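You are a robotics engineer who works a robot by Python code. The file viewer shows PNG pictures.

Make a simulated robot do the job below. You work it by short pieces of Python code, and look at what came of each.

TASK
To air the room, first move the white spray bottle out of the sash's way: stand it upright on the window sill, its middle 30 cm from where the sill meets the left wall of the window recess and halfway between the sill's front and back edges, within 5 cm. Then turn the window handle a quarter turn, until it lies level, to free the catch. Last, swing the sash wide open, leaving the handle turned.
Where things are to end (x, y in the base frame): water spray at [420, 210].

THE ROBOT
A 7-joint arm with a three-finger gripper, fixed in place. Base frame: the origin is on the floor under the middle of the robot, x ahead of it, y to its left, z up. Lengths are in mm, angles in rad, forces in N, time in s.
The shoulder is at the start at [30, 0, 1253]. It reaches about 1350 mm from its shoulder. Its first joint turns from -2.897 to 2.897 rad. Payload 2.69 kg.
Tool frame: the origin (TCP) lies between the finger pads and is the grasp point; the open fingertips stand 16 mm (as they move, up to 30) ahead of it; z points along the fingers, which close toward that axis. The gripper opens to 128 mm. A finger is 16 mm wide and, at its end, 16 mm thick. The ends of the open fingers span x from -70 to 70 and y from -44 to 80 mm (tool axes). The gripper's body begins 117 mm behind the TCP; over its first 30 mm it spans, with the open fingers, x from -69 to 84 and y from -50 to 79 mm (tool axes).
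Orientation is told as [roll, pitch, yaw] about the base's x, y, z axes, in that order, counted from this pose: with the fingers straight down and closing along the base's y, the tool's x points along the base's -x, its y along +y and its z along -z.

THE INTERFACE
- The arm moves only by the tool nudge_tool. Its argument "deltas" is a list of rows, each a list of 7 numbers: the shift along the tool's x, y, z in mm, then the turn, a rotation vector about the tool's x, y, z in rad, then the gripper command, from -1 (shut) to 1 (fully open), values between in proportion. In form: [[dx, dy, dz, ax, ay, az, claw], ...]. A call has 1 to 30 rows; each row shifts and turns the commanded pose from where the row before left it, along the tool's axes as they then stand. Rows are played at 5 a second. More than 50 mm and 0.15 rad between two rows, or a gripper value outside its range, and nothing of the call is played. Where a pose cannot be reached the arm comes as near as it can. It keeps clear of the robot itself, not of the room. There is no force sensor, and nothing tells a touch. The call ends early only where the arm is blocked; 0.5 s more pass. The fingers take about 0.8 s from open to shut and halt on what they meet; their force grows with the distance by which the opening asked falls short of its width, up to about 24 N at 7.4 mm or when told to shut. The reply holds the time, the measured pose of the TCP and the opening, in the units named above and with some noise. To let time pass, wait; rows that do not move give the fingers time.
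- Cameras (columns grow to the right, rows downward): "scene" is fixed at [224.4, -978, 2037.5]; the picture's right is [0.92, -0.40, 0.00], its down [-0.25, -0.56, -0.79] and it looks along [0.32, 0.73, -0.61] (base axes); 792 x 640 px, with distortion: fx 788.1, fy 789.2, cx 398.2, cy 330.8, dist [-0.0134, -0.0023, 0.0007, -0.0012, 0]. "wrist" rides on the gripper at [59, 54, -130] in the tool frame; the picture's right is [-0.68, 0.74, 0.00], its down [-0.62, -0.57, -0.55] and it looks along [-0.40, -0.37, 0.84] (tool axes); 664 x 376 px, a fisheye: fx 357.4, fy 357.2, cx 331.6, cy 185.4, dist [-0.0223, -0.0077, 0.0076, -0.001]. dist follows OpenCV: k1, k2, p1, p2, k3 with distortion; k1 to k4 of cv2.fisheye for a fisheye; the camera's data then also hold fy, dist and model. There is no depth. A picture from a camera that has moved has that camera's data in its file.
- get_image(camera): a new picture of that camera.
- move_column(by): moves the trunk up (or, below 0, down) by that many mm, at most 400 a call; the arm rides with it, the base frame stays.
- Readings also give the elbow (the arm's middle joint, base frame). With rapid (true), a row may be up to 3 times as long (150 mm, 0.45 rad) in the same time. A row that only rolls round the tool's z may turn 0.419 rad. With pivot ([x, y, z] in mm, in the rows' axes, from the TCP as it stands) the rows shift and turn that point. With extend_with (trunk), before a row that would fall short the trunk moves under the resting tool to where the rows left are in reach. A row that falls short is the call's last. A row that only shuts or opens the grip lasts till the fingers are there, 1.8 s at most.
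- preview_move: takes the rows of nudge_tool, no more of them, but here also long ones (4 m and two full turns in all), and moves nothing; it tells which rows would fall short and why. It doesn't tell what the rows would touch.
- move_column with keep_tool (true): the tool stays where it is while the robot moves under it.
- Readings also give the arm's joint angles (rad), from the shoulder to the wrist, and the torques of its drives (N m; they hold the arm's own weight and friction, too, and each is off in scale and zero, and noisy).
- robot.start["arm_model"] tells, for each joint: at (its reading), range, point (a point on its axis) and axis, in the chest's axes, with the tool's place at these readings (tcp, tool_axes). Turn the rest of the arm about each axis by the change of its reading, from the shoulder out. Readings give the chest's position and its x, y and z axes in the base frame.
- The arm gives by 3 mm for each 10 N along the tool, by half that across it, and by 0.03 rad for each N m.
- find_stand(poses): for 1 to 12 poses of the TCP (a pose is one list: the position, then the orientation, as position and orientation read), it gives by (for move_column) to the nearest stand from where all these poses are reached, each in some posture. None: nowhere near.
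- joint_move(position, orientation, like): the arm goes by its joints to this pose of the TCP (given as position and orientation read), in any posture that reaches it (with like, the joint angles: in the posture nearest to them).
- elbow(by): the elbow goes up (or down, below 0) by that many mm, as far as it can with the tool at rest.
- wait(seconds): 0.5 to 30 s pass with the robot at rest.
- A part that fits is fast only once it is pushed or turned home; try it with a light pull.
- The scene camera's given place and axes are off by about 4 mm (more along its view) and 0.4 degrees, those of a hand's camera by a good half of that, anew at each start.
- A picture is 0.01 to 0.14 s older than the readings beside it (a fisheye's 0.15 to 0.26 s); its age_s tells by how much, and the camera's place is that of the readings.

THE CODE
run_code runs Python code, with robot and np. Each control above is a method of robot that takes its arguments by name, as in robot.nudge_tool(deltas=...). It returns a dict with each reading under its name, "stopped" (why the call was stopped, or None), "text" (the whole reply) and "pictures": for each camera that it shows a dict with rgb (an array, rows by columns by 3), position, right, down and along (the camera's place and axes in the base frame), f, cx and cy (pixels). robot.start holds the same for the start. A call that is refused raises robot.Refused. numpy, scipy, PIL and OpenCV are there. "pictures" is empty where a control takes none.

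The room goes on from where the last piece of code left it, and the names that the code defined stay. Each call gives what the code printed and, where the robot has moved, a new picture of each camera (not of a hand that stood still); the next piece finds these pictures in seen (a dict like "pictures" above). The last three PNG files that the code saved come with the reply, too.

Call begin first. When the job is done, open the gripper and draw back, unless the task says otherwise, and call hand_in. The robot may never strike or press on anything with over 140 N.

Request:
begin()

```text
The code runs in /workdir/runs/start0.
time_s: 0.0
position: [483.3, -338.2, 1618.0]
orientation: [0.001, 0.002, 0.0]
width: 128.3
joint angles: [0.641, -0.066, 0.211, 1.312, 0.0, 1.686, -0.641]
joint torques: [0.07, -28.42, -18.13, -15.65, 0.08, 0.23, 0.13]
elbow: [83.4, -40.1, 1795.4]
trunk travel left (down, up): [-200.0, 150.0]
chest position: [0.1, -0.8, 1252.9]
chest axes: [[1.0, 0.0002, 0.0], [-0.0002, 1.0, 0.0], [0.0, 0.0, 1.0]]
at 0 s; pictures: scene, wrist
```

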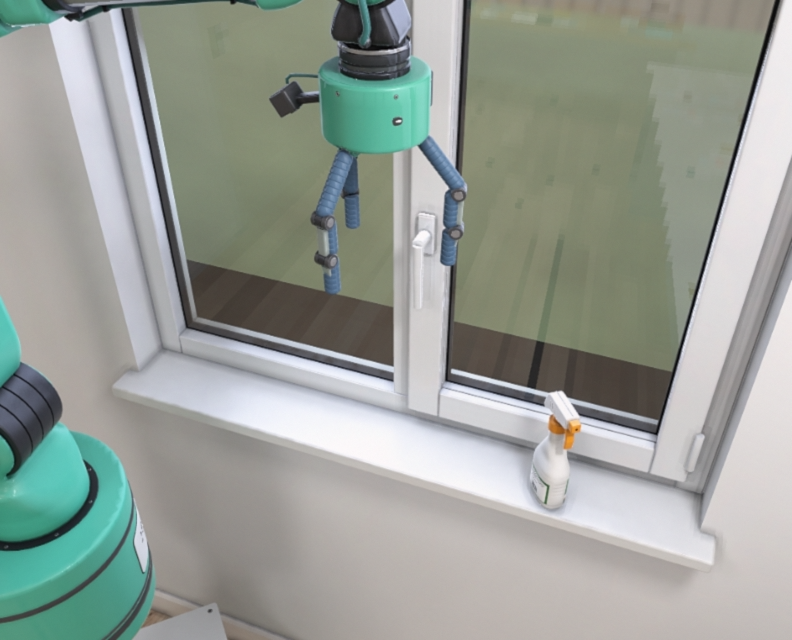

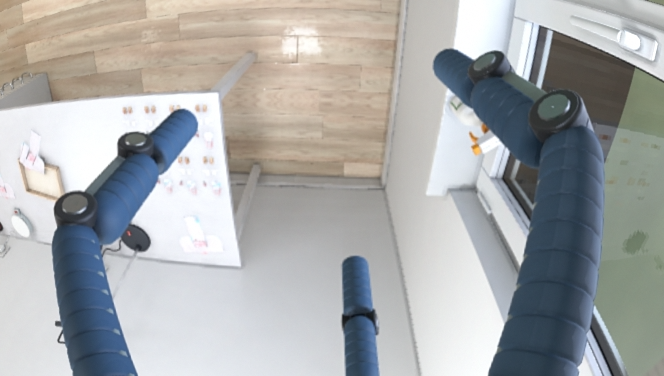

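```python
import pprint, cv2
from PIL import Image
s=robot.start
for k,v in s.items():
    if k=='pictures':
        for c,p in v.items():
            print(c,{a:(b if a!='rgb' else b.shape) for a,b in p.items()})
    else: print(k, v)
def save(rgb,name,box=None,sc=2):
    im=Image.fromarray(rgb)
    if box: im=im.crop(box)
    im=im.resize((int(im.width*sc),int(im.height*sc)),Image.BICUBIC); im.save(name)
save(s['pictures']['scene']['rgb'],'a.png',None,2)
save(s['pictures']['wrist']['rgb'],'b.png',None,2)
```

```text
stopped None
text time_s: 0.0
position: [483.3, -338.2, 1618.0]
orientation: [0.001, 0.002, 0.0]
width: 128.3
joint angles: [0.641, -0.066, 0.211, 1.312, 0.0, 1.686, -0.641]
joint torques: [0.07, -28.42, -18.13, -15.65, 0.08, 0.23, 0.13]
elbow: [83.4, -40.1, 1795.4]
trunk travel left (down, up): [-200.0, 150.0]
chest position: [0.1, -0.8, 1252.9]
chest axes: [[1.0, 0.0002, 0.0], [-0.0002, 1.0, 0.0], [0.0, 0.0, 1.0]]
time_s 0.0
position [483.3, -338.2, 1618.0]
orientation [0.001, 0.002, 0.0]
width 128.3
joint angles [0.641, -0.066, 0.211, 1.312, 0.0, 1.686, -0.641]
joint torques [0.07, -28.42, -18.13, -15.65, 0.08, 0.23, 0.13]
elbow [83.4, -40.1, 1795.4]
trunk travel left (down, up) [-200.0, 150.0]
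chest position [0.1, -0.8, 1252.9]
chest axes [[1.0, 0.0002, 0.0], [-0.0002, 1.0, 0.0], [0.0, 0.0, 1.0]]
scene {'position': array([ 224.4, -978. , 2037.5]), 'right': array([ 0.915 , -0.4036,  0.    ]), 'down': array([-0.2457, -0.5572, -0.7932]), 'along': array([ 0.3201,  0.7258, -0.6089]), 'f': 788.1, 'cx': 398.2, 'cy': 330.8, 'fy': 789.2, 'dist': array([-0.0134, -0.0023,  0.0007, -0.0012,  0.    ]), 'model': 'radial', 'age_s': 0.112, 'rgb': (640, 792, 3)}
wrist {'position': array([ 424.6, -283.5, 1748.2]), 'right': array([6.761e-01, 7.368e-01, 7.000e-04]), 'down': array([ 0.6161, -0.5659,  0.5479]), 'along': array([ 0.4041, -0.37  , -0.8365]), 'f': 357.4, 'cx': 331.6, 'cy': 185.4, 'fy': 357.2, 'dist': array([-0.0223, -0.0077,  0.0076, -0.001 ]), 'model': 'fisheye', 'age_s': 0.204, 'rgb': (376, 664, 3)}
arm_model {'at': [0.64019, -0.06667, 0.21066, 1.31196, 0.0, 1.68564, -0.64036], 'range': [[-2.86234, 2.86234], [-1.46608, 2.05949], [-0.45379, 1.65806], [0.03491, 2.56563], [-2.86234, 2.86234], [-2.00713, 2.00713], [-3.00197, 3.00197]], 'point': [[29.9, 0.0, -177.7], [29.9, 0.0, 0.3], [15.2, 11.0, 275.3], [82.6, -39.2, 541.6], [208.2, -132.8, 604.9], [483.9, -338.0, 644.6], [483.9, -338.0, 574.6]], 'axis': [[0.0, 0.0, -1.0], [0.5973, 0.802, 0.0], [0.5973, 0.802, 0.0], [0.5973, 0.802, 0.0], [0.7967, -0.5933, 0.1147], [0.5973, 0.802, -0.0001], [0.0, -0.0001, -1.0]], 'slides': [False, False, False, False, False, False, False], 'tcp': [483.9, -338.1, 364.6], 'tool_axes': [[-1.0, -0.0002, 0.0], [-0.0002, 1.0, -0.0001], [0.0, -0.0001, -1.0]]}
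at 0 s; pictures: a.png, b.png
```

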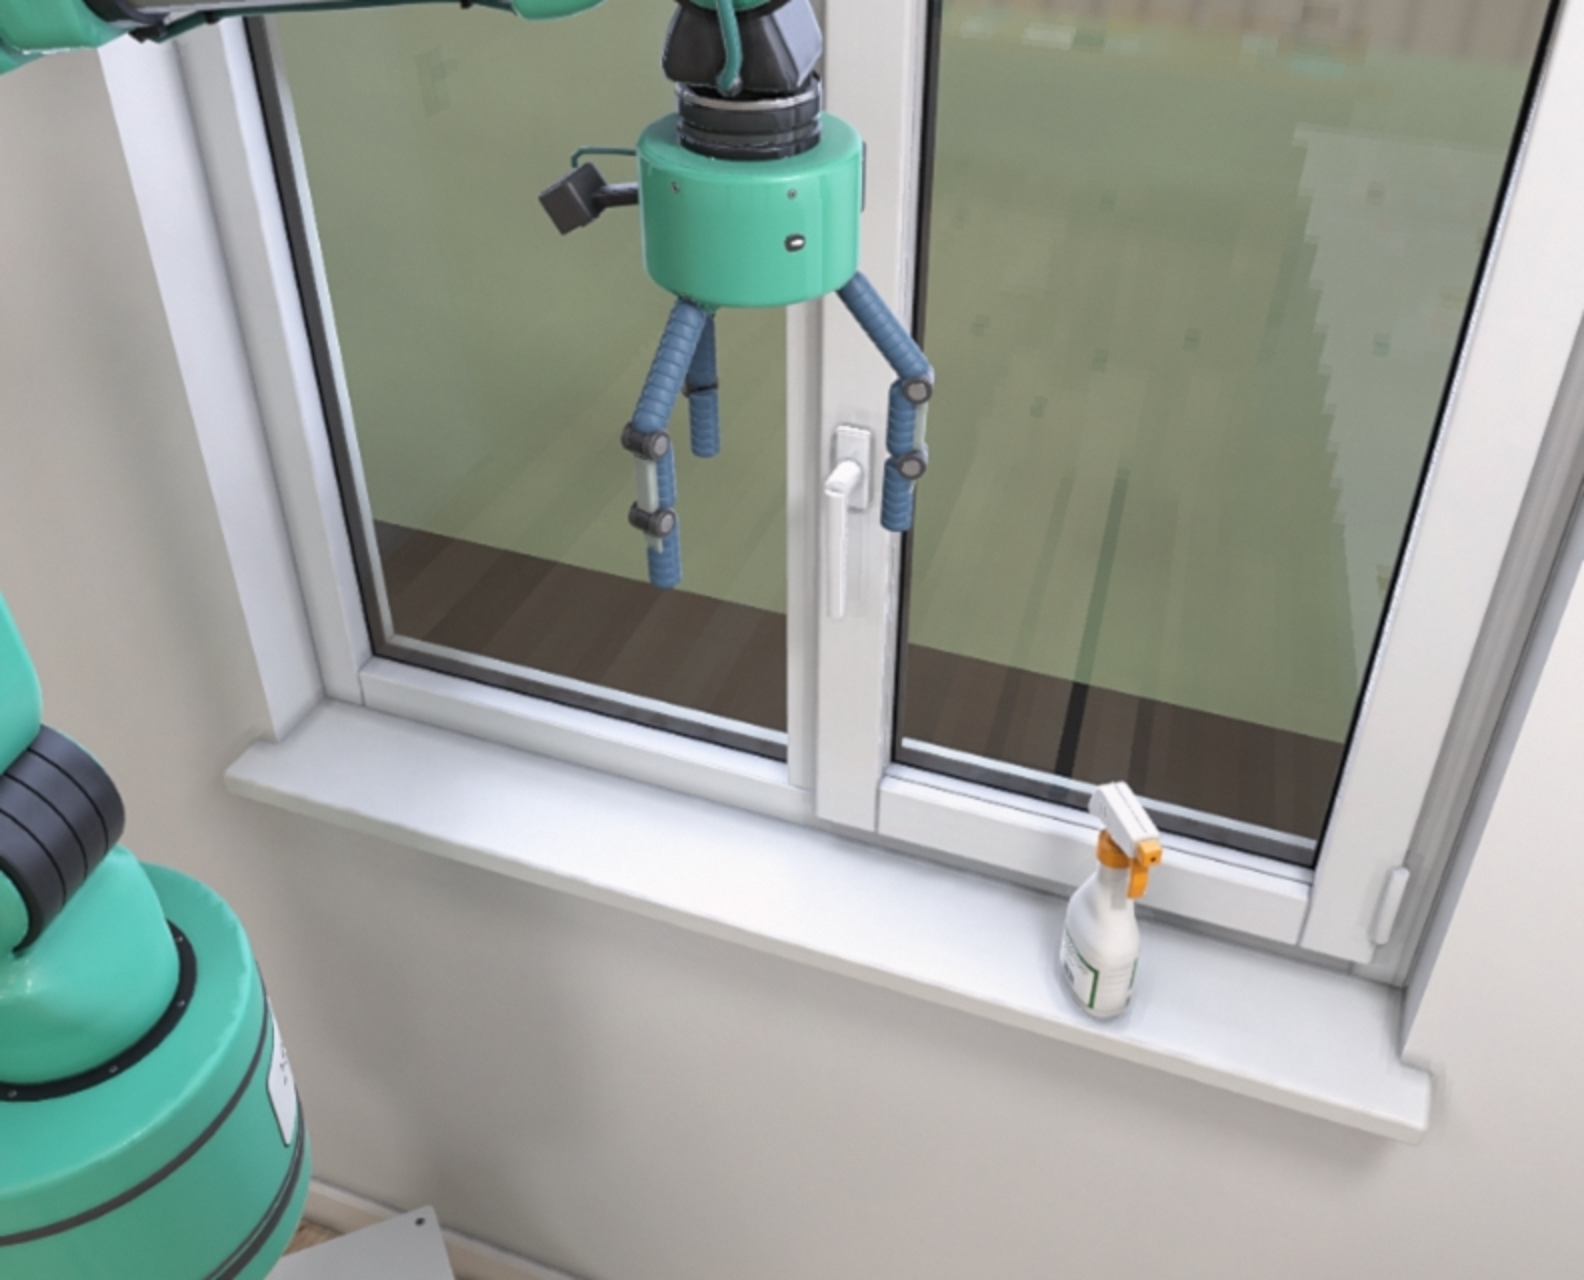

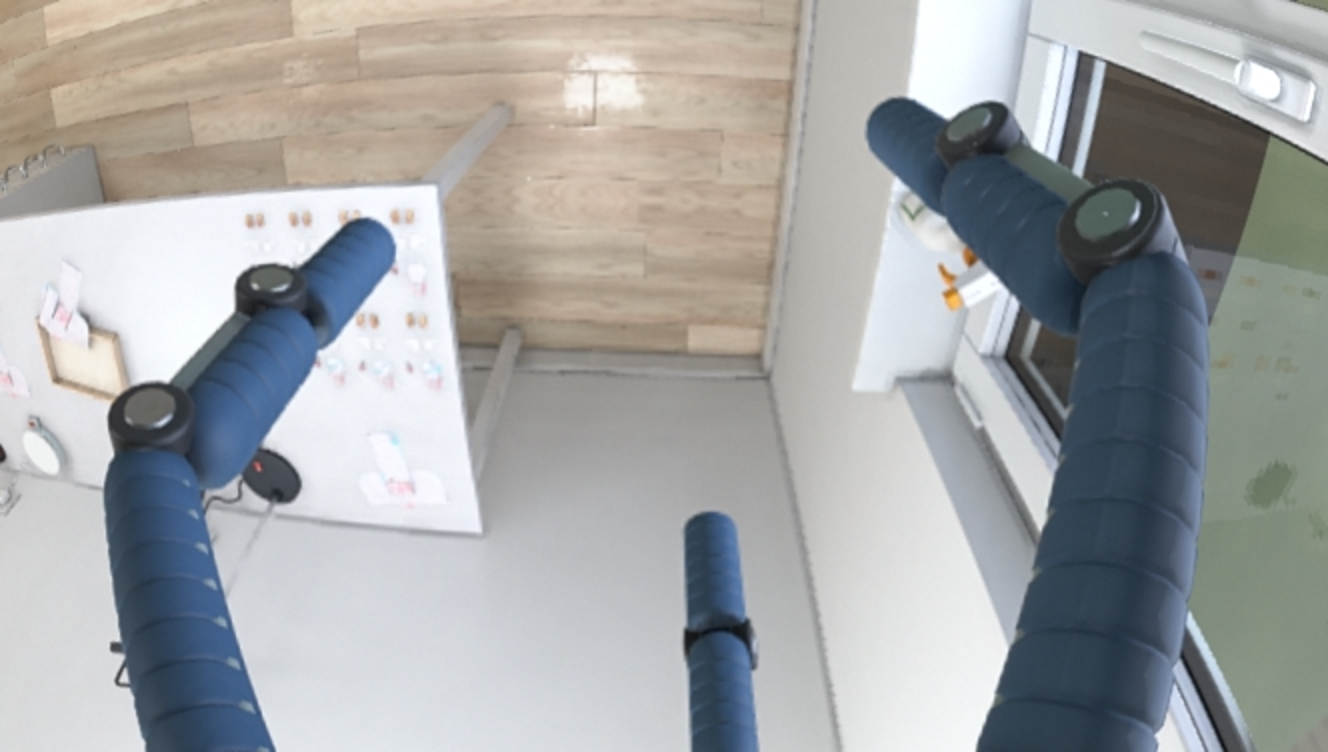

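```python
from scipy.spatial.transform import Rotation as Rot
np.set_printoptions(precision=3,suppress=True)
def K_(p): return np.array([[p['f'],0,p['cx']],[0,p['fy'],p['cy']],[0,0,1.]])
def Rc(p): return np.array([p['right'],p['down'],p['along']]).T
def ray(p,uv):
    pts=np.array(uv,float).reshape(1,1,2)
    if p['model']=='fisheye':
        x=(uv[0]-p['cx'])/p['f']; y=(uv[1]-p['cy'])/p['fy']; td=np.hypot(x,y); k=p['dist']
        t=td
        for i in range(30): t=td/(1+k[0]*t**2+k[1]*t**4+k[2]*t**6+k[3]*t**8)
        d=np.array([np.sin(t)*x/td,np.sin(t)*y/td,np.cos(t)])
    else:
        n=cv2.undistortPoints(pts,K_(p),np.array(p['dist']))[0,0]; d=np.array([n[0],n[1],1])
    d=Rc(p)@d
    return np.array(p['position'],float),d/np.linalg.norm(d)
def proj(p,P):
    c=Rc(p).T@(np.array(P,float)-p['position'])
    if p['model']=='fisheye':
        r=np.hypot(c[0],c[1]); t=np.arctan2(r,c[2]); k=p['dist']
        td=t*(1+k[0]*t**2+k[1]*t**4+k[2]*t**6+k[3]*t**8)
        return np.array([p['cx']+p['f']*td*c[0]/r,p['cy']+p['fy']*td*c[1]/r])
    return cv2.projectPoints(c.reshape(1,3),np.zeros(3),np.zeros(3),K_(p),np.array(p['dist']))[0].ravel()
def tri(*obs):
    A=np.zeros((3,3));b=np.zeros(3);rs=[ray(p,uv) for p,uv in obs]
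    for o,d in rs:
        M=np.eye(3)-np.outer(d,d);A+=M;b+=M@o
    X=np.linalg.solve(A,b)
    return X,[round(float(np.linalg.norm(np.cross(X-o,d))),1) for o,d in rs]
def onz(p,uv,z):
    o,d=ray(p,uv); return o+d*(z-o[2])/d[2]
def onplane(p,uv,P0,n):
    o,d=ray(p,uv); return o+d*(np.dot(np.array(P0)-o,n))/np.dot(d,n)
S0=s['pictures']['scene'];W0=s['pictures']['wrist']
for n,a,b in [('sill front right top',(1427,1108),(853,389)),('recess right front',(1402,1055),(897,381)),('recess right back',(1405,990),(953,376)),
  ('nozzle',(1151,855),(951,298)),('handle tip',(837,614),(1142,40)),('handle knee',(838,484),(1262,80)),('glass bl',(893,762),(1078,50)),('glass br',(1313,868),(1003,355))]:
    print(n,tri((S0,(np.array(a)+.5)/2-.5),(W0,(np.array(b)+.5)/2-.5)))
save(S0['rgb'],'a.png',(490,360,750,600),5)
save(S0['rgb'],'b.png',(370,190,490,330),8)
```

```text
sill front right top (array([1007.476, -459.489,  967.475]), [8.0, 8.0])
recess right front (array([1035.766, -404.835,  963.294]), [2.1, 2.1])
recess right back (array([1102.243, -338.506,  944.404]), [1.8, 1.8])
nozzle (array([ 834.755, -278.453, 1165.111]), [2.1, 2.1])
handle tip (array([ 678.087,  -26.713, 1277.371]), [2.1, 2.1])
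handle knee (array([ 688.826,   -9.051, 1392.127]), [2.0, 2.0])
glass bl (array([ 755.417,    7.082, 1061.884]), [2.1, 2.1])
glass br (array([1030.654, -262.778, 1055.931]), [3.4, 3.4])
at 0 s; pictures: a.png, b.png
```

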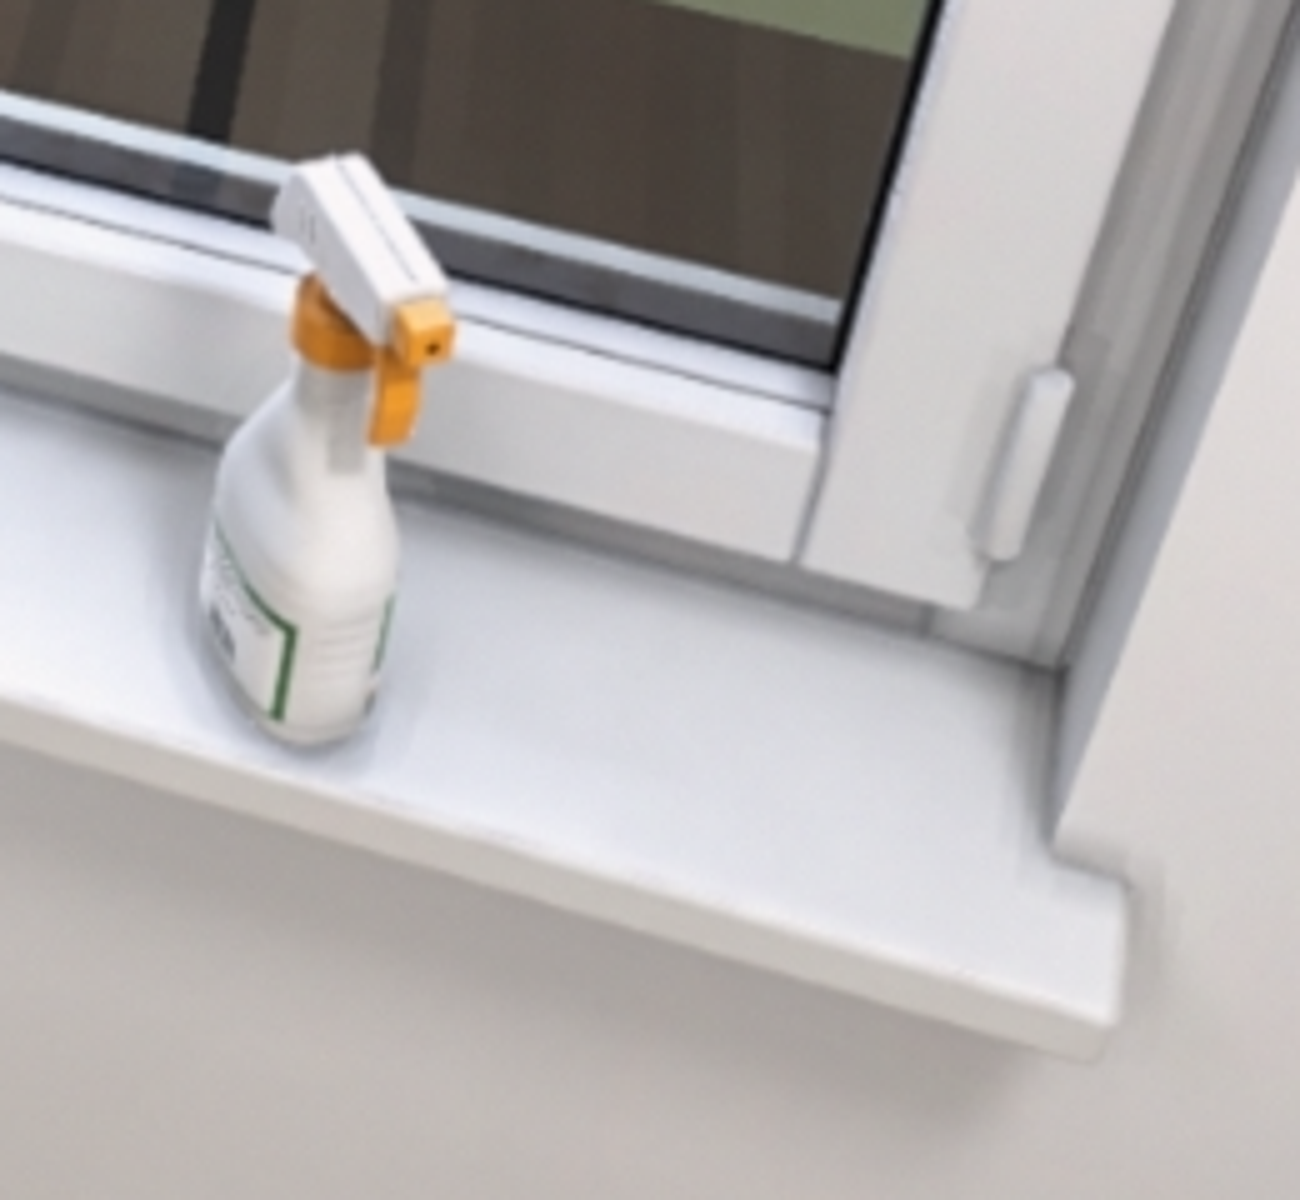

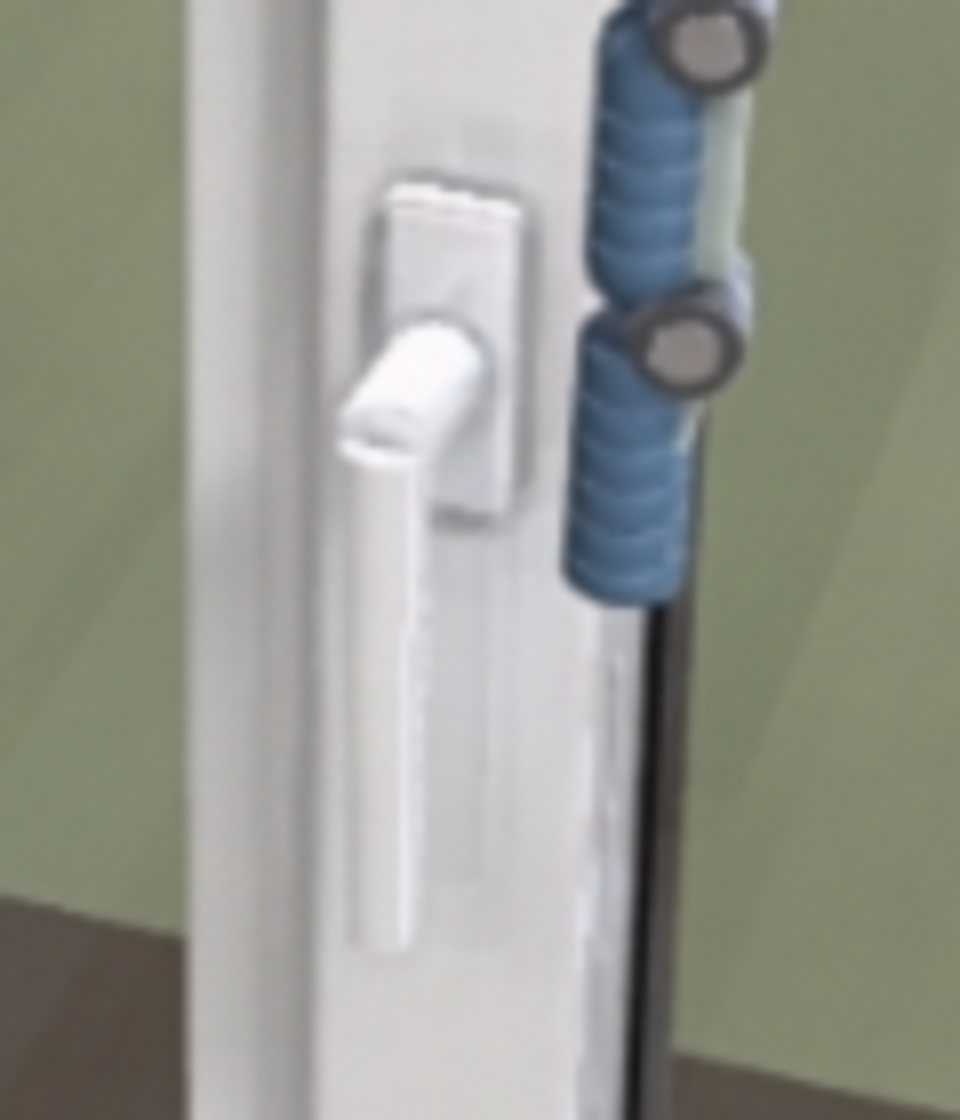

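```python
h=lambda a,sc=2:(np.array(a)+.5)/sc-.5
for z in (940,950,960):
    print(z)
    d={}
    for n,a in [('FL',(226,773)),('FR',(1425,1127)),('recLF',(277,741)),('recLB',(327,698)),('recRF',(1402,1055)),('recRB',(1405,990)),('bottlefront',(1103,1020))]:
        d[n]=onz(S0,h(a),z);print(' ',n,d[n])
    u=d['FR']-d['FL'];print(np.linalg.norm(u),np.degrees(np.arctan2(u[1],u[0])))
    u=d['recRB']-d['recLB'];print(np.linalg.norm(u),np.degrees(np.arctan2(u[1],u[0])))
    u/=np.linalg.norm(u);n=np.array([u[1],-u[0],0])
    depth=(d['FL']-d['recLB'])@n
    print(depth,d['recLB']+u*300+n*depth/2)
```

```text
940
  FL [176.977 397.444 940.   ]
  FR [1023.247 -458.067  940.   ]
  recLF [234.462 428.548 940.   ]
  recLB [297.426 481.175 940.   ]
  recRF [1056.098 -391.65   940.   ]
  recRB [1108.099 -335.177  940.   ]
  bottlefront [ 839.763 -253.541  940.   ]
1203.3580527788067 -45.311151148520395
1150.486916130413 -45.19995142997023
144.4662038973181 [457.562 217.406 940.   ]
950
  FL [177.41  384.911 950.   ]
  FR [1015.968 -462.804  950.   ]
  recLF [234.37  415.732 950.   ]
  recLB [296.761 467.879 950.   ]
  recRF [1048.52  -396.993  950.   ]
  recRB [1100.047 -341.034  950.   ]
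  bottlefront [ 834.156 -260.142  950.   ]
1192.393514712485 -45.311151148520395
1140.0041196280856 -45.199951429970234
143.14988313287785 [457.364 204.574 950.   ]
960
  FL [177.842 372.379 960.   ]
  FR [1008.689 -467.542  960.   ]
  recLF [234.278 402.916 960.   ]
  recLB [296.095 454.584 960.   ]
  recRF [1040.942 -402.335  960.   ]
  recRB [1091.995 -346.891  960.   ]
  bottlefront [ 828.549 -266.743  960.   ]
1181.4289766461632 -45.3111511485204
1129.5213231257585 -45.199951429970234
141.83356236843755 [457.165 191.742 960.   ]
at 0 s; pictures: none, as the robot has not moved
```

```python
R0=np.diag([-1.,1,-1])
def Rof(o): return Rot.from_euler('xyz',o).as_matrix()@R0
def oof(R): return Rot.from_matrix(R@R0.T).as_euler('xyz')
ang=np.radians(-45.2)
U=np.array([np.cos(ang),np.sin(ang),0]);N=np.array([-U[1],U[0],0]);Z=np.array([0,0,1.])
def toW(P): return np.array([np.dot(P,U),np.dot(P,N),P[2]])
def frW(a,b,z): return a*U+b*N+z*Z
st={'P':np.array(s['position']),'R':Rof(s['orientation']),'g':1.0,'last':s}
def rows_to(wps,step=30,astep=0.1,P=None,R=None,g=None):
    P=st['P'].copy() if P is None else P; R=st['R'].copy() if R is None else R; g=st['g'] if g is None else g
    rows=[]
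    for wp in wps:
        P1=np.array(wp[0],float);R1=wp[1] if wp[1] is not None else R
        g1=wp[2] if len(wp)>2 else g
        rv=Rot.from_matrix(R.T@R1).as_rotvec()
        n=max(1,int(np.ceil(np.linalg.norm(P1-P)/step)),int(np.ceil(np.linalg.norm(rv)/astep)))
        dP=(P1-P)/n
        for i in range(n):
            rows.append([float(x) for x in (*(R.T@dP),*(rv/n),g1)])
            R=R@Rot.from_rotvec(rv/n).as_matrix();P=P+dP
        g=g1
    return rows,P,R,g
def report(r):
    st['last']=r
    Pm=np.array(r['position']);Rm=Rof(r['orientation'])
    print('t',r['time_s'],'pos',Pm,'W',toW(Pm).round(1),'err',(Pm-st['P']).round(1),'rot err',Rot.from_matrix(Rm@st['R'].T).as_rotvec().round(3),'w',r['width'],'stop',r['stopped'])
    print('  q',r['joint angles'],'tau',r['joint torques'],'elbowW',toW(np.array(r['elbow'])).round(0))
def sync(r):
    st['P']=np.array(r['position']);st['R']=Rof(r['orientation']);st['last']=r
def go(wps,step=30,astep=0.1,quiet=False,**kw):
    rows,P,R,g=rows_to(wps,step,astep)
    for i in range(0,len(rows),30):
        r=robot.nudge_tool(deltas=rows[i:i+30],**kw)
        if r['stopped']:
            print('STOPPED',r['text']);sync(r);st['g']=g;return r
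    st['P'],st['R'],st['g']=P,R,g
    if not quiet: report(r)
    st['last']=r
    return r
def prev(wps):
    rows,_,_,_=rows_to(wps,1e4,10)
    print(robot.preview_move(deltas=rows)['text'])
def grip(g,n=1):
    r=robot.nudge_tool(deltas=[[0,0,0,0,0,0,g]]*n);st['g']=g;report(r);return r
def snap(c='wrist'): return robot.get_image(camera=c)['pictures'][c]
Ry90=Rof([0,0,np.pi/2])
prev([(frW(760,280,1400),Ry90)])
r=go([(frW(760,280,1400),Ry90)],step=30,astep=0.1)
print(r['text'])
robot.wait(seconds=0.5)
W1=snap();save(W1['rgb'],'a.png',None,2.4)
```

```text
every row is in reach
t 3.7 pos [ 735.6 -342.7 1396.7] W [ 761.5  280.5 1396.7] err [ 1.4 -0.7 -3.3] rot err [-0.003  0.002  0.003] w 128.3 stop None
  q [0.45, 0.304, 0.295, 1.138, -0.003, 1.405, -2.023] tau [-0.1, -51.26, -24.15, -16.25, 0.08, 0.56, 0.14] elbowW [ 280.  111. 1717.]
time_s: 3.7
position: [735.6, -342.7, 1396.7]
orientation: [0.002, 0.003, 1.574]
width: 128.3
joint angles: [0.45, 0.304, 0.295, 1.138, -0.003, 1.405, -2.023]
joint torques: [-0.1, -51.26, -24.15, -16.25, 0.08, 0.56, 0.14]
elbow: [276.2, -120.9, 1717.1]
joints allow a turn about the tool's z of: [4.887, -0.873]
trunk travel left (down, up): [-200.0, 150.0]
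chest position: [0.3, -1.0, 1252.9]
chest axes: [[1.0, 0.0002, -0.0003], [-0.0002, 1.0, 0.0002], [0.0003, -0.0002, 1.0]]
at 4 s; pictures: scene, wrist, a.png
```

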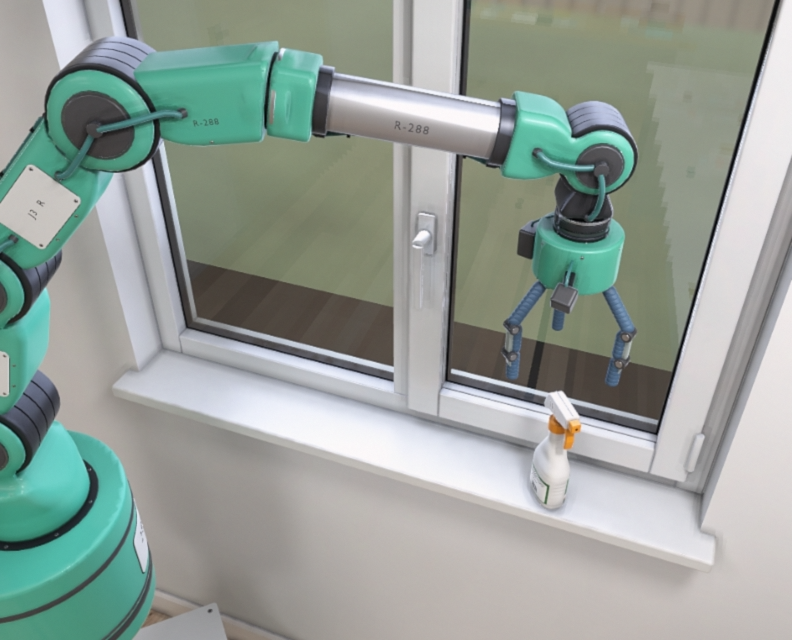

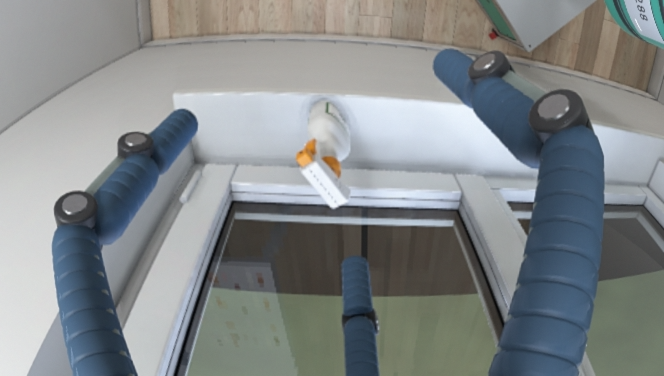

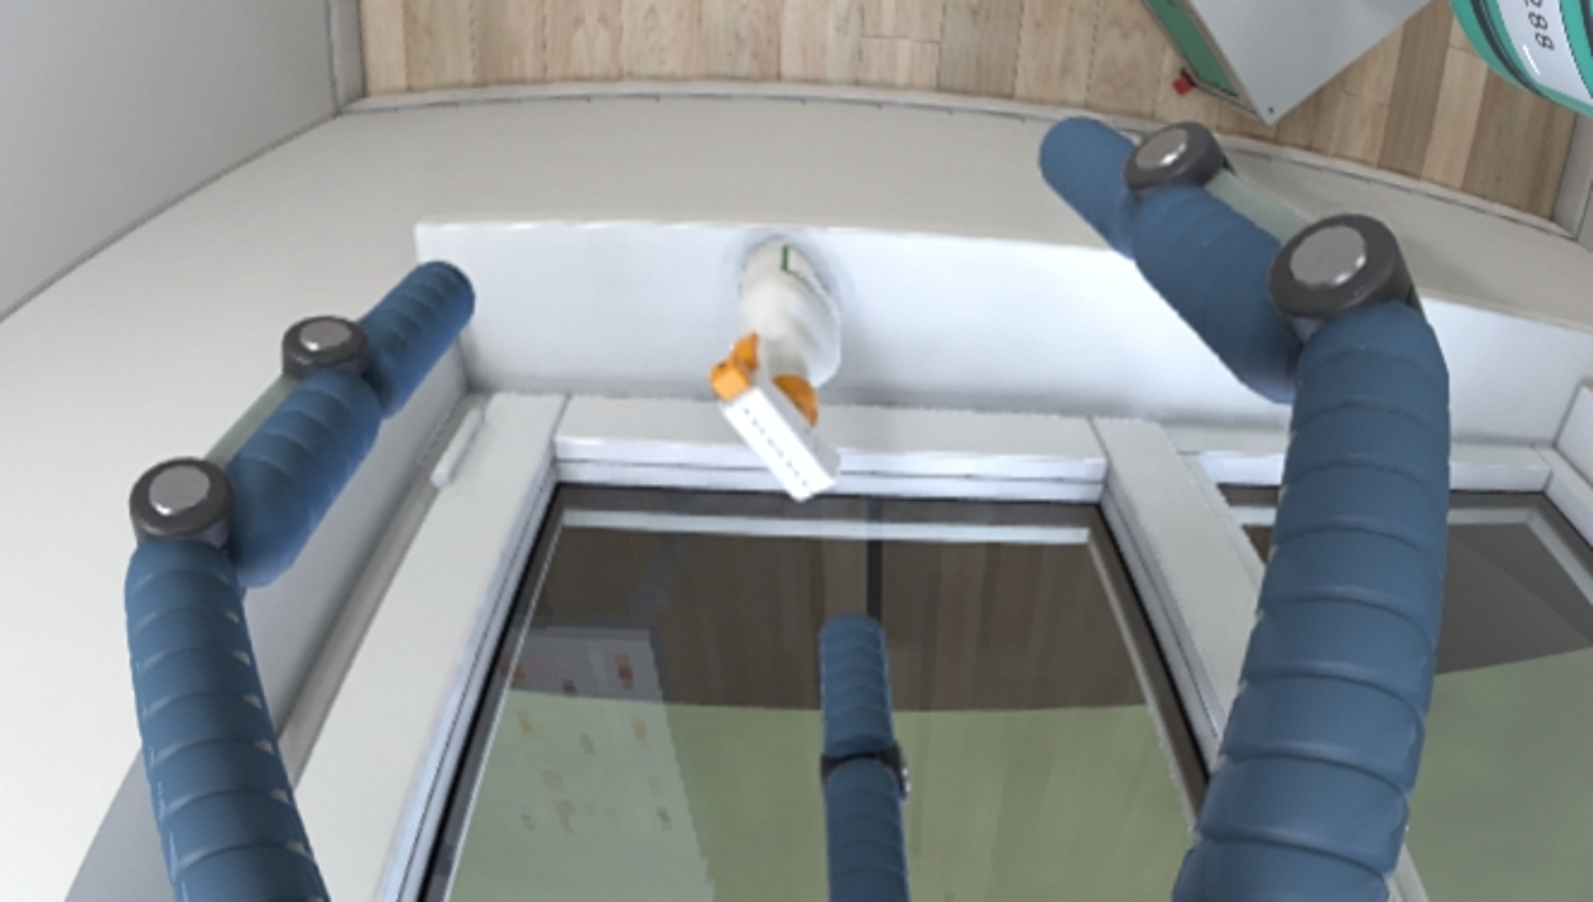

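```python
r=go([(frW(880,300,1300),Ry90)]);robot.wait(seconds=0.6);W2=snap();save(W2['rgb'],'a.png',None,2.4)
r=go([(frW(640,300,1300),Ry90)]);robot.wait(seconds=0.6);W3=snap();save(W3['rgb'],'b.png',None,2.4)
prev([(frW(400,280,1350),Ry90),(frW(150,280,1350),Ry90),(frW(150,450,1350),Ry90),(frW(150,450,1150),Ry90)])
r=go([(frW(400,280,1350),Ry90)]);robot.wait(seconds=0.6);W4=snap();save(W4['rgb'],'c.png',None,2.4)
```

```text
t 5.9 pos [ 833.2 -412.8 1300.6] W [ 880.   300.3 1300.6] err [0.3 0.2 0.6] rot err [-0.002 -0.002  0.003] w 128.3 stop None
  q [0.473, 0.606, 0.25, 0.894, -0.002, 1.391, -2.046] tau [-0.89, -61.81, -25.14, -15.85, -0.04, 0.23, 0.16] elbowW [ 396.  144. 1628.]
t 9.4 pos [ 666.2 -242.7 1300.4] W [ 641.6  301.7 1300.4] err [2.4 0.  0.4] rot err [-0.003 -0.001  0.001] w 128.3 stop None
  q [0.365, 0.072, 0.447, 1.468, -0.003, 1.15, -1.936] tau [0.14, -41.42, -22.47, -14.6, 0.02, 0.28, 0.08] elbowW [ 203.  103. 1748.]
every row is in reach
t 12.4 pos [ 481.8  -86.6 1350.9] W [ 400.9  280.8 1350.9] err [ 1.3 -0.1  0.9] rot err [-0.006 -0.005  0.002] w 128.3 stop None
  q [0.187, -0.368, 0.459, 1.866, -0.005, 1.178, -1.756] tau [0.47, -15.34, -16.89, -15.55, 0.09, 0.15, 0.13] elbowW [  -3.    6. 1781.]
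at 13 s; pictures: scene, wrist, a.png, b.png, c.png
```

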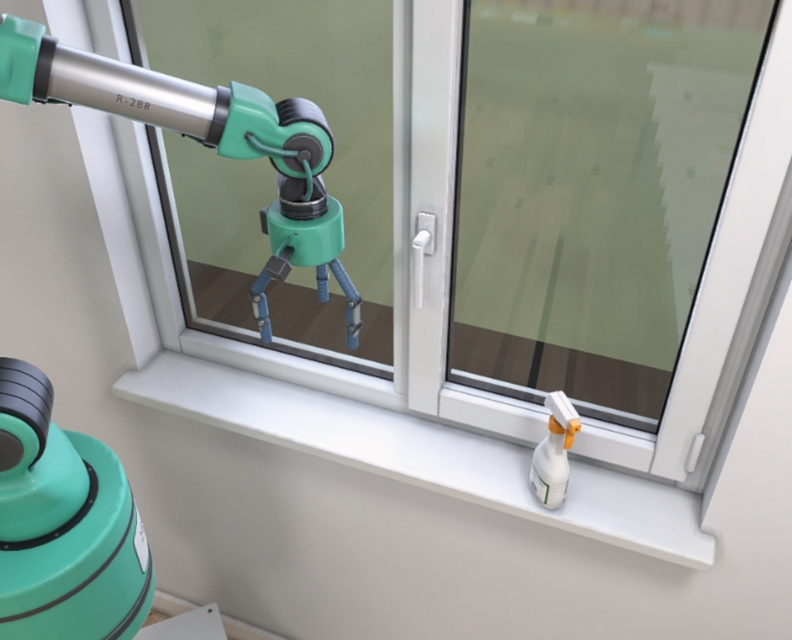

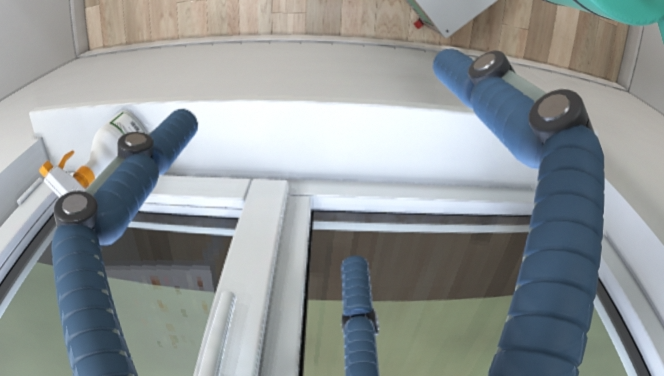

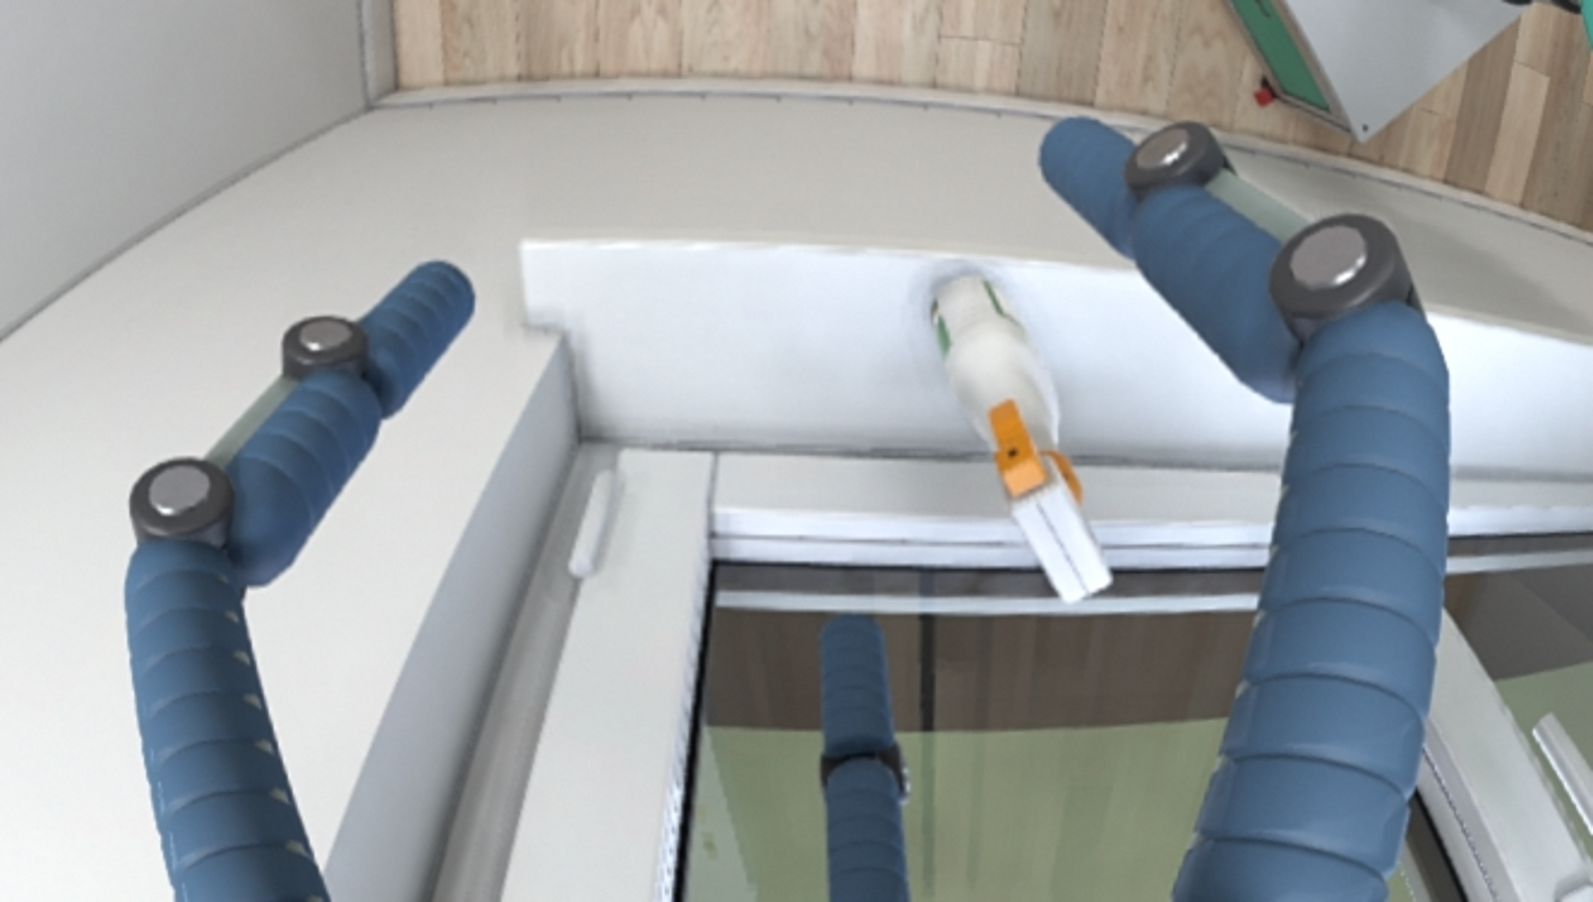

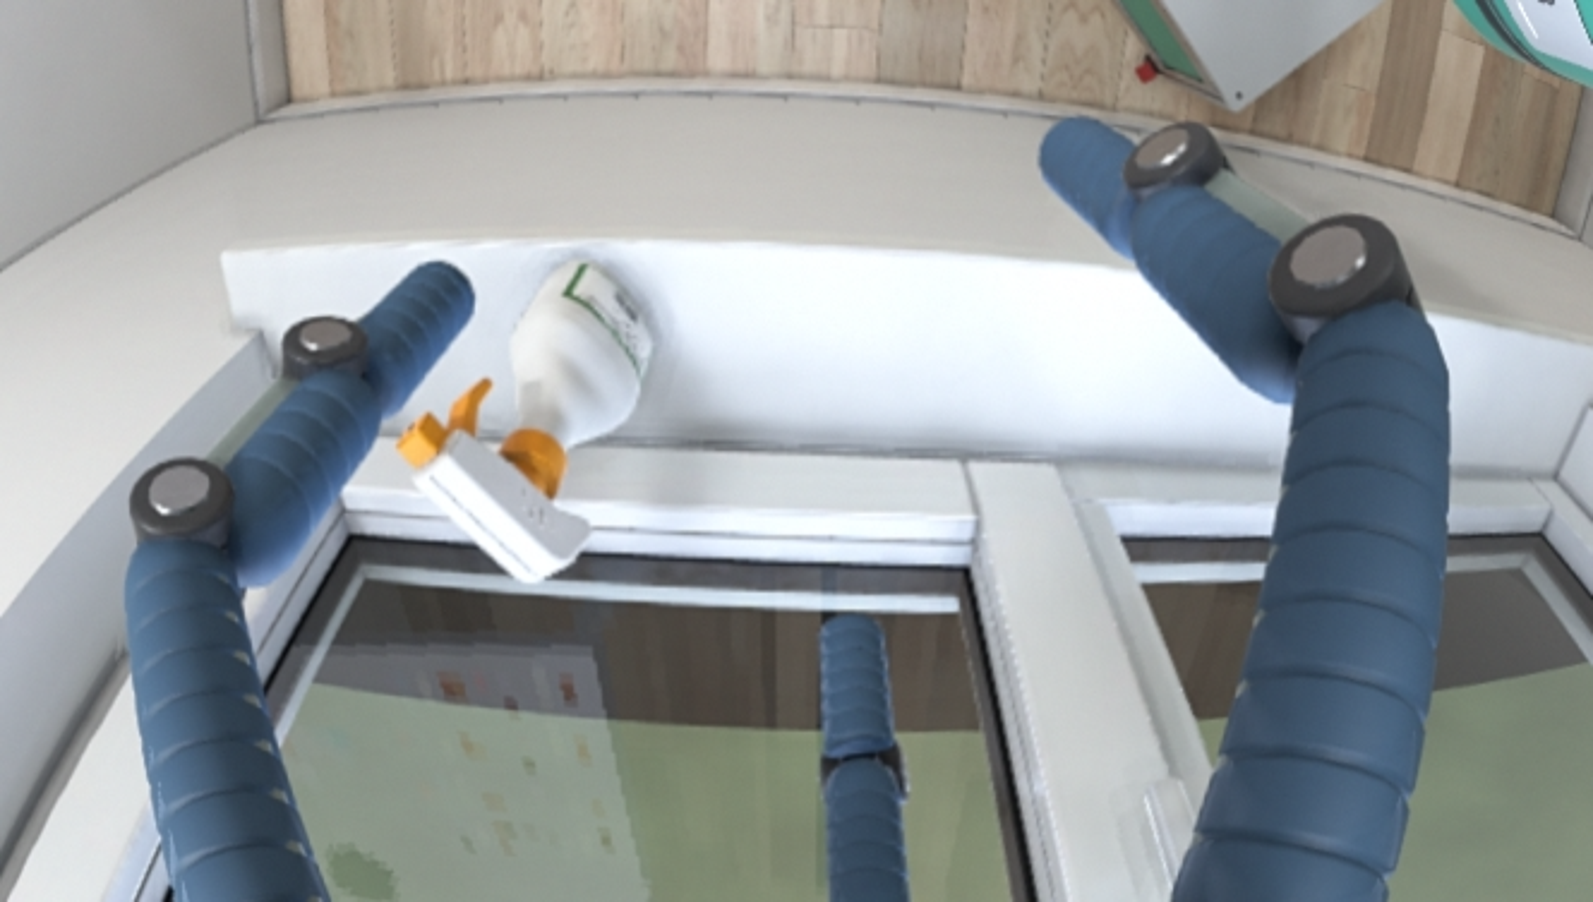

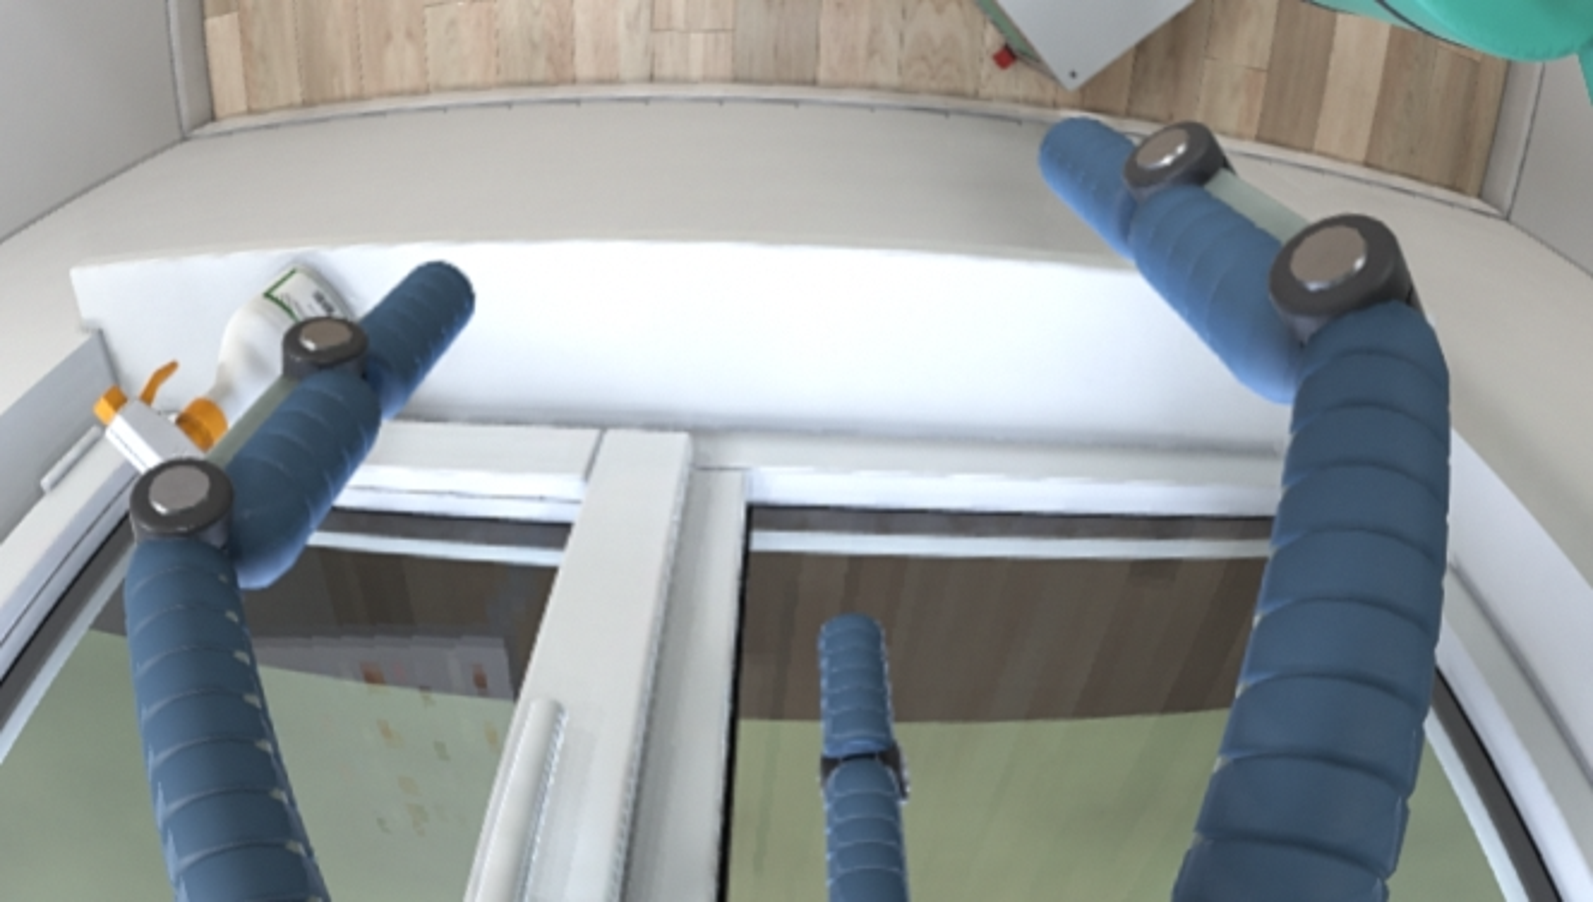

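```python
w=lambda a:h(a,2.4)
pts={
'sillFR':[(W1,w((416,225))),(W2,w((521,242))),(W3,w((221,253))),(W4,w((70,270)))],
'recRF':[(W2,w((563,333))),(W3,w((262,332))),(W4,w((101,330)))],
'recRB':[(W1,w((467,392))),(W2,w((580,440)))],
'glassBR':[(W1,w((558,483))),(W2,w((712,561))),(W3,w((350,535)))],
'glassBL':[(W1,w((1100,504))),(W3,w((970,568))),(W4,w((572,523)))],
'sashBL':[(W1,w((1162,423))),(W3,w((1055,465))),(W4,w((688,434)))],
'stileL inner bottom':[(W1,w((1090,418))),(W3,w((965,461))),(W4,w((603,430)))],
'stileR inner bottom':[(W1,w((568,396))),(W2,w((715,454)))],
'sashBR':[(W1,w((492,394))),(W2,w((622,449)))],
'hinge top':[(W1,w((441,480))),(W2,w((581,568))),(W4,w((49,484)))],
'head top rear R':[(W1,w((800,500))),(W2,w((1067,602))),(W3,w((528,583)))],
'head top front R':[(W1,w((722,409))),(W2,w((1009,505))),(W3,w((414,478)))],
'head top front L':[(W1,w((752,388))),(W2,w((1058,482))),(W3,w((446,450)))],
'head top rear L':[(W1,w((830,482))),(W2,w((1110,580))),(W3,w((562,563)))],
'trigger tip':[(W1,w((752,337))),(W2,w((1001,403))),(W3,w((487,380))),(W4,w((174,364)))],
'label corner top':[(W1,w((786,272))),(W3,w((566,293))),(W4,w((265,294)))],
'label corner bot':[(W1,w((785,247))),(W3,w((584,265))),(W4,w((298,268)))],
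'handle tip':[(W2,w((1543,724))),(W3,w((1163,787))),(W4,w((546,705)))],
'collar':[(W1,w((797,396))),(W3,w((535,462))),(W4,w((203,423)))],
}
T={}
for k,v in pts.items():
    X,e=tri(*v);T[k]=X;print(k,X.round(0),'W',toW(X).round(1),e,'scene px(2x)',(proj(S0,X)*2+.5).round(0))
```

```text
sillFR [1019. -463.  944.] W [1046.8  396.7  943.8] [0.9, 1.1, 1.7, 1.8] scene px(2x) [1427. 1131.]
recRF [1046. -403.  946.] W [1022.6  458.3  945.6] [0.4, 0.8, 0.7] scene px(2x) [1403. 1064.]
recRB [1090. -346.  964.] W [1013.4  529.4  964.3] [2.1, 2.1] scene px(2x) [1404.  987.]
glassBR [1038. -263. 1051.] W [ 917.8  551.6 1050.8] [1.2, 0.8, 0.5] scene px(2x) [1316.  872.]
glassBL [ 759.    3. 1063.] W [ 532.8  541.2 1063.2] [2.0, 2.3, 0.8] scene px(2x) [897. 763.]
sashBL [694.  33. 991.] W [465.6 515.2 991.3] [1.0, 1.6, 0.7] scene px(2x) [819. 819.]
stileL inner bottom [738.  -8. 987.] W [525.7 517.5 986.9] [0.2, 1.0, 0.9] scene px(2x) [879. 837.]
stileR inner bottom [1013. -291.  995.] W [920.  513.8 994.6] [0.6, 0.6] scene px(2x) [1300.  947.]
sashBR [1049. -335. 1003.] W [ 976.4  508.4 1003.1] [1.5, 1.5] scene px(2x) [1368.  962.]
hinge top [1062. -332. 1099.] W [ 983.8  519.2 1098.5] [1.8, 1.1, 1.3] scene px(2x) [1404.  878.]
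head top rear R [ 864. -201. 1164.] W [ 751.3  471.5 1164.2] [1.2, 1.0, 0.4] scene px(2x) [1126.  786.]
head top front R [ 852. -270. 1169.] W [ 791.7  414.3 1169.5] [1.2, 0.7, 0.5] scene px(2x) [1162.  839.]
head top front L [ 831. -268. 1170.] W [ 775.5  401.2 1169.9] [2.6, 1.3, 2.1] scene px(2x) [1138.  845.]
head top rear L [ 843. -198. 1164.] W [ 734.9  458.8 1164. ] [1.8, 1.5, 0.4] scene px(2x) [1102.  791.]
trigger tip [ 841. -266. 1099.] W [ 781.3  409.  1099.2] [1.2, 0.7, 1.5, 1.0] scene px(2x) [1136.  903.]
label corner top [ 826. -256. 1006.] W [ 764.2  405.7 1005.8] [1.8, 1.9, 0.3] scene px(2x) [1101.  977.]
label corner bot [ 829. -256.  955.] W [765.7 407.6 955.1] [0.9, 1.0, 0.4] scene px(2x) [1096. 1015.]
handle tip [ 687.  -16. 1264.] W [ 495.2  475.8 1263.9] [0.6, 0.2, 0.4] scene px(2x) [838. 619.]
collar [ 843. -226. 1117.] W [ 754.9  439.  1117.2] [2.2, 1.0, 1.8] scene px(2x) [1114.  854.]
at 13 s; pictures: none, as the robot has not moved
```

```python
hf=(T['head top front R']+T['head top front L'])/2;hr=(T['head top rear R']+T['head top rear L'])/2
hd=hf-hr;hd[2]=0;hd/=np.linalg.norm(hd);hs=np.cross(Z,hd);hc=(hf+hr)/2
print(hc,hd,hs,np.degrees(np.arctan2(hd[1],hd[0])))
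save(W3['rgb'],'a.png',(150,90,290,255),7)
grip(-0.45);robot.wait(seconds=0.6)
Wg=snap();Sg=snap('scene');save(Wg['rgb'],'b.png',None,2.4);save(Sg['rgb'],'c.png',(220,170,400,380),6)
```

```text
[ 847.589 -234.115 1166.889] [-0.173 -0.985  0.   ] [ 0.985 -0.173  0.   ] -99.97024673834956
t 15.1 pos [ 481.4  -86.4 1350.8] W [ 400.5  280.7 1350.8] err [0.9 0.1 0.8] rot err [-0.005 -0.002  0.001] w 34.7 stop None
  q [0.187, -0.368, 0.459, 1.866, -0.003, 1.18, -1.758] tau [-0.43, -16.5, -17.16, -15.21, -0.01, 0.09, 0.13] elbowW [  -6.    5. 1780.]
at 16 s; pictures: scene, wrist, a.png, b.png, c.png
```

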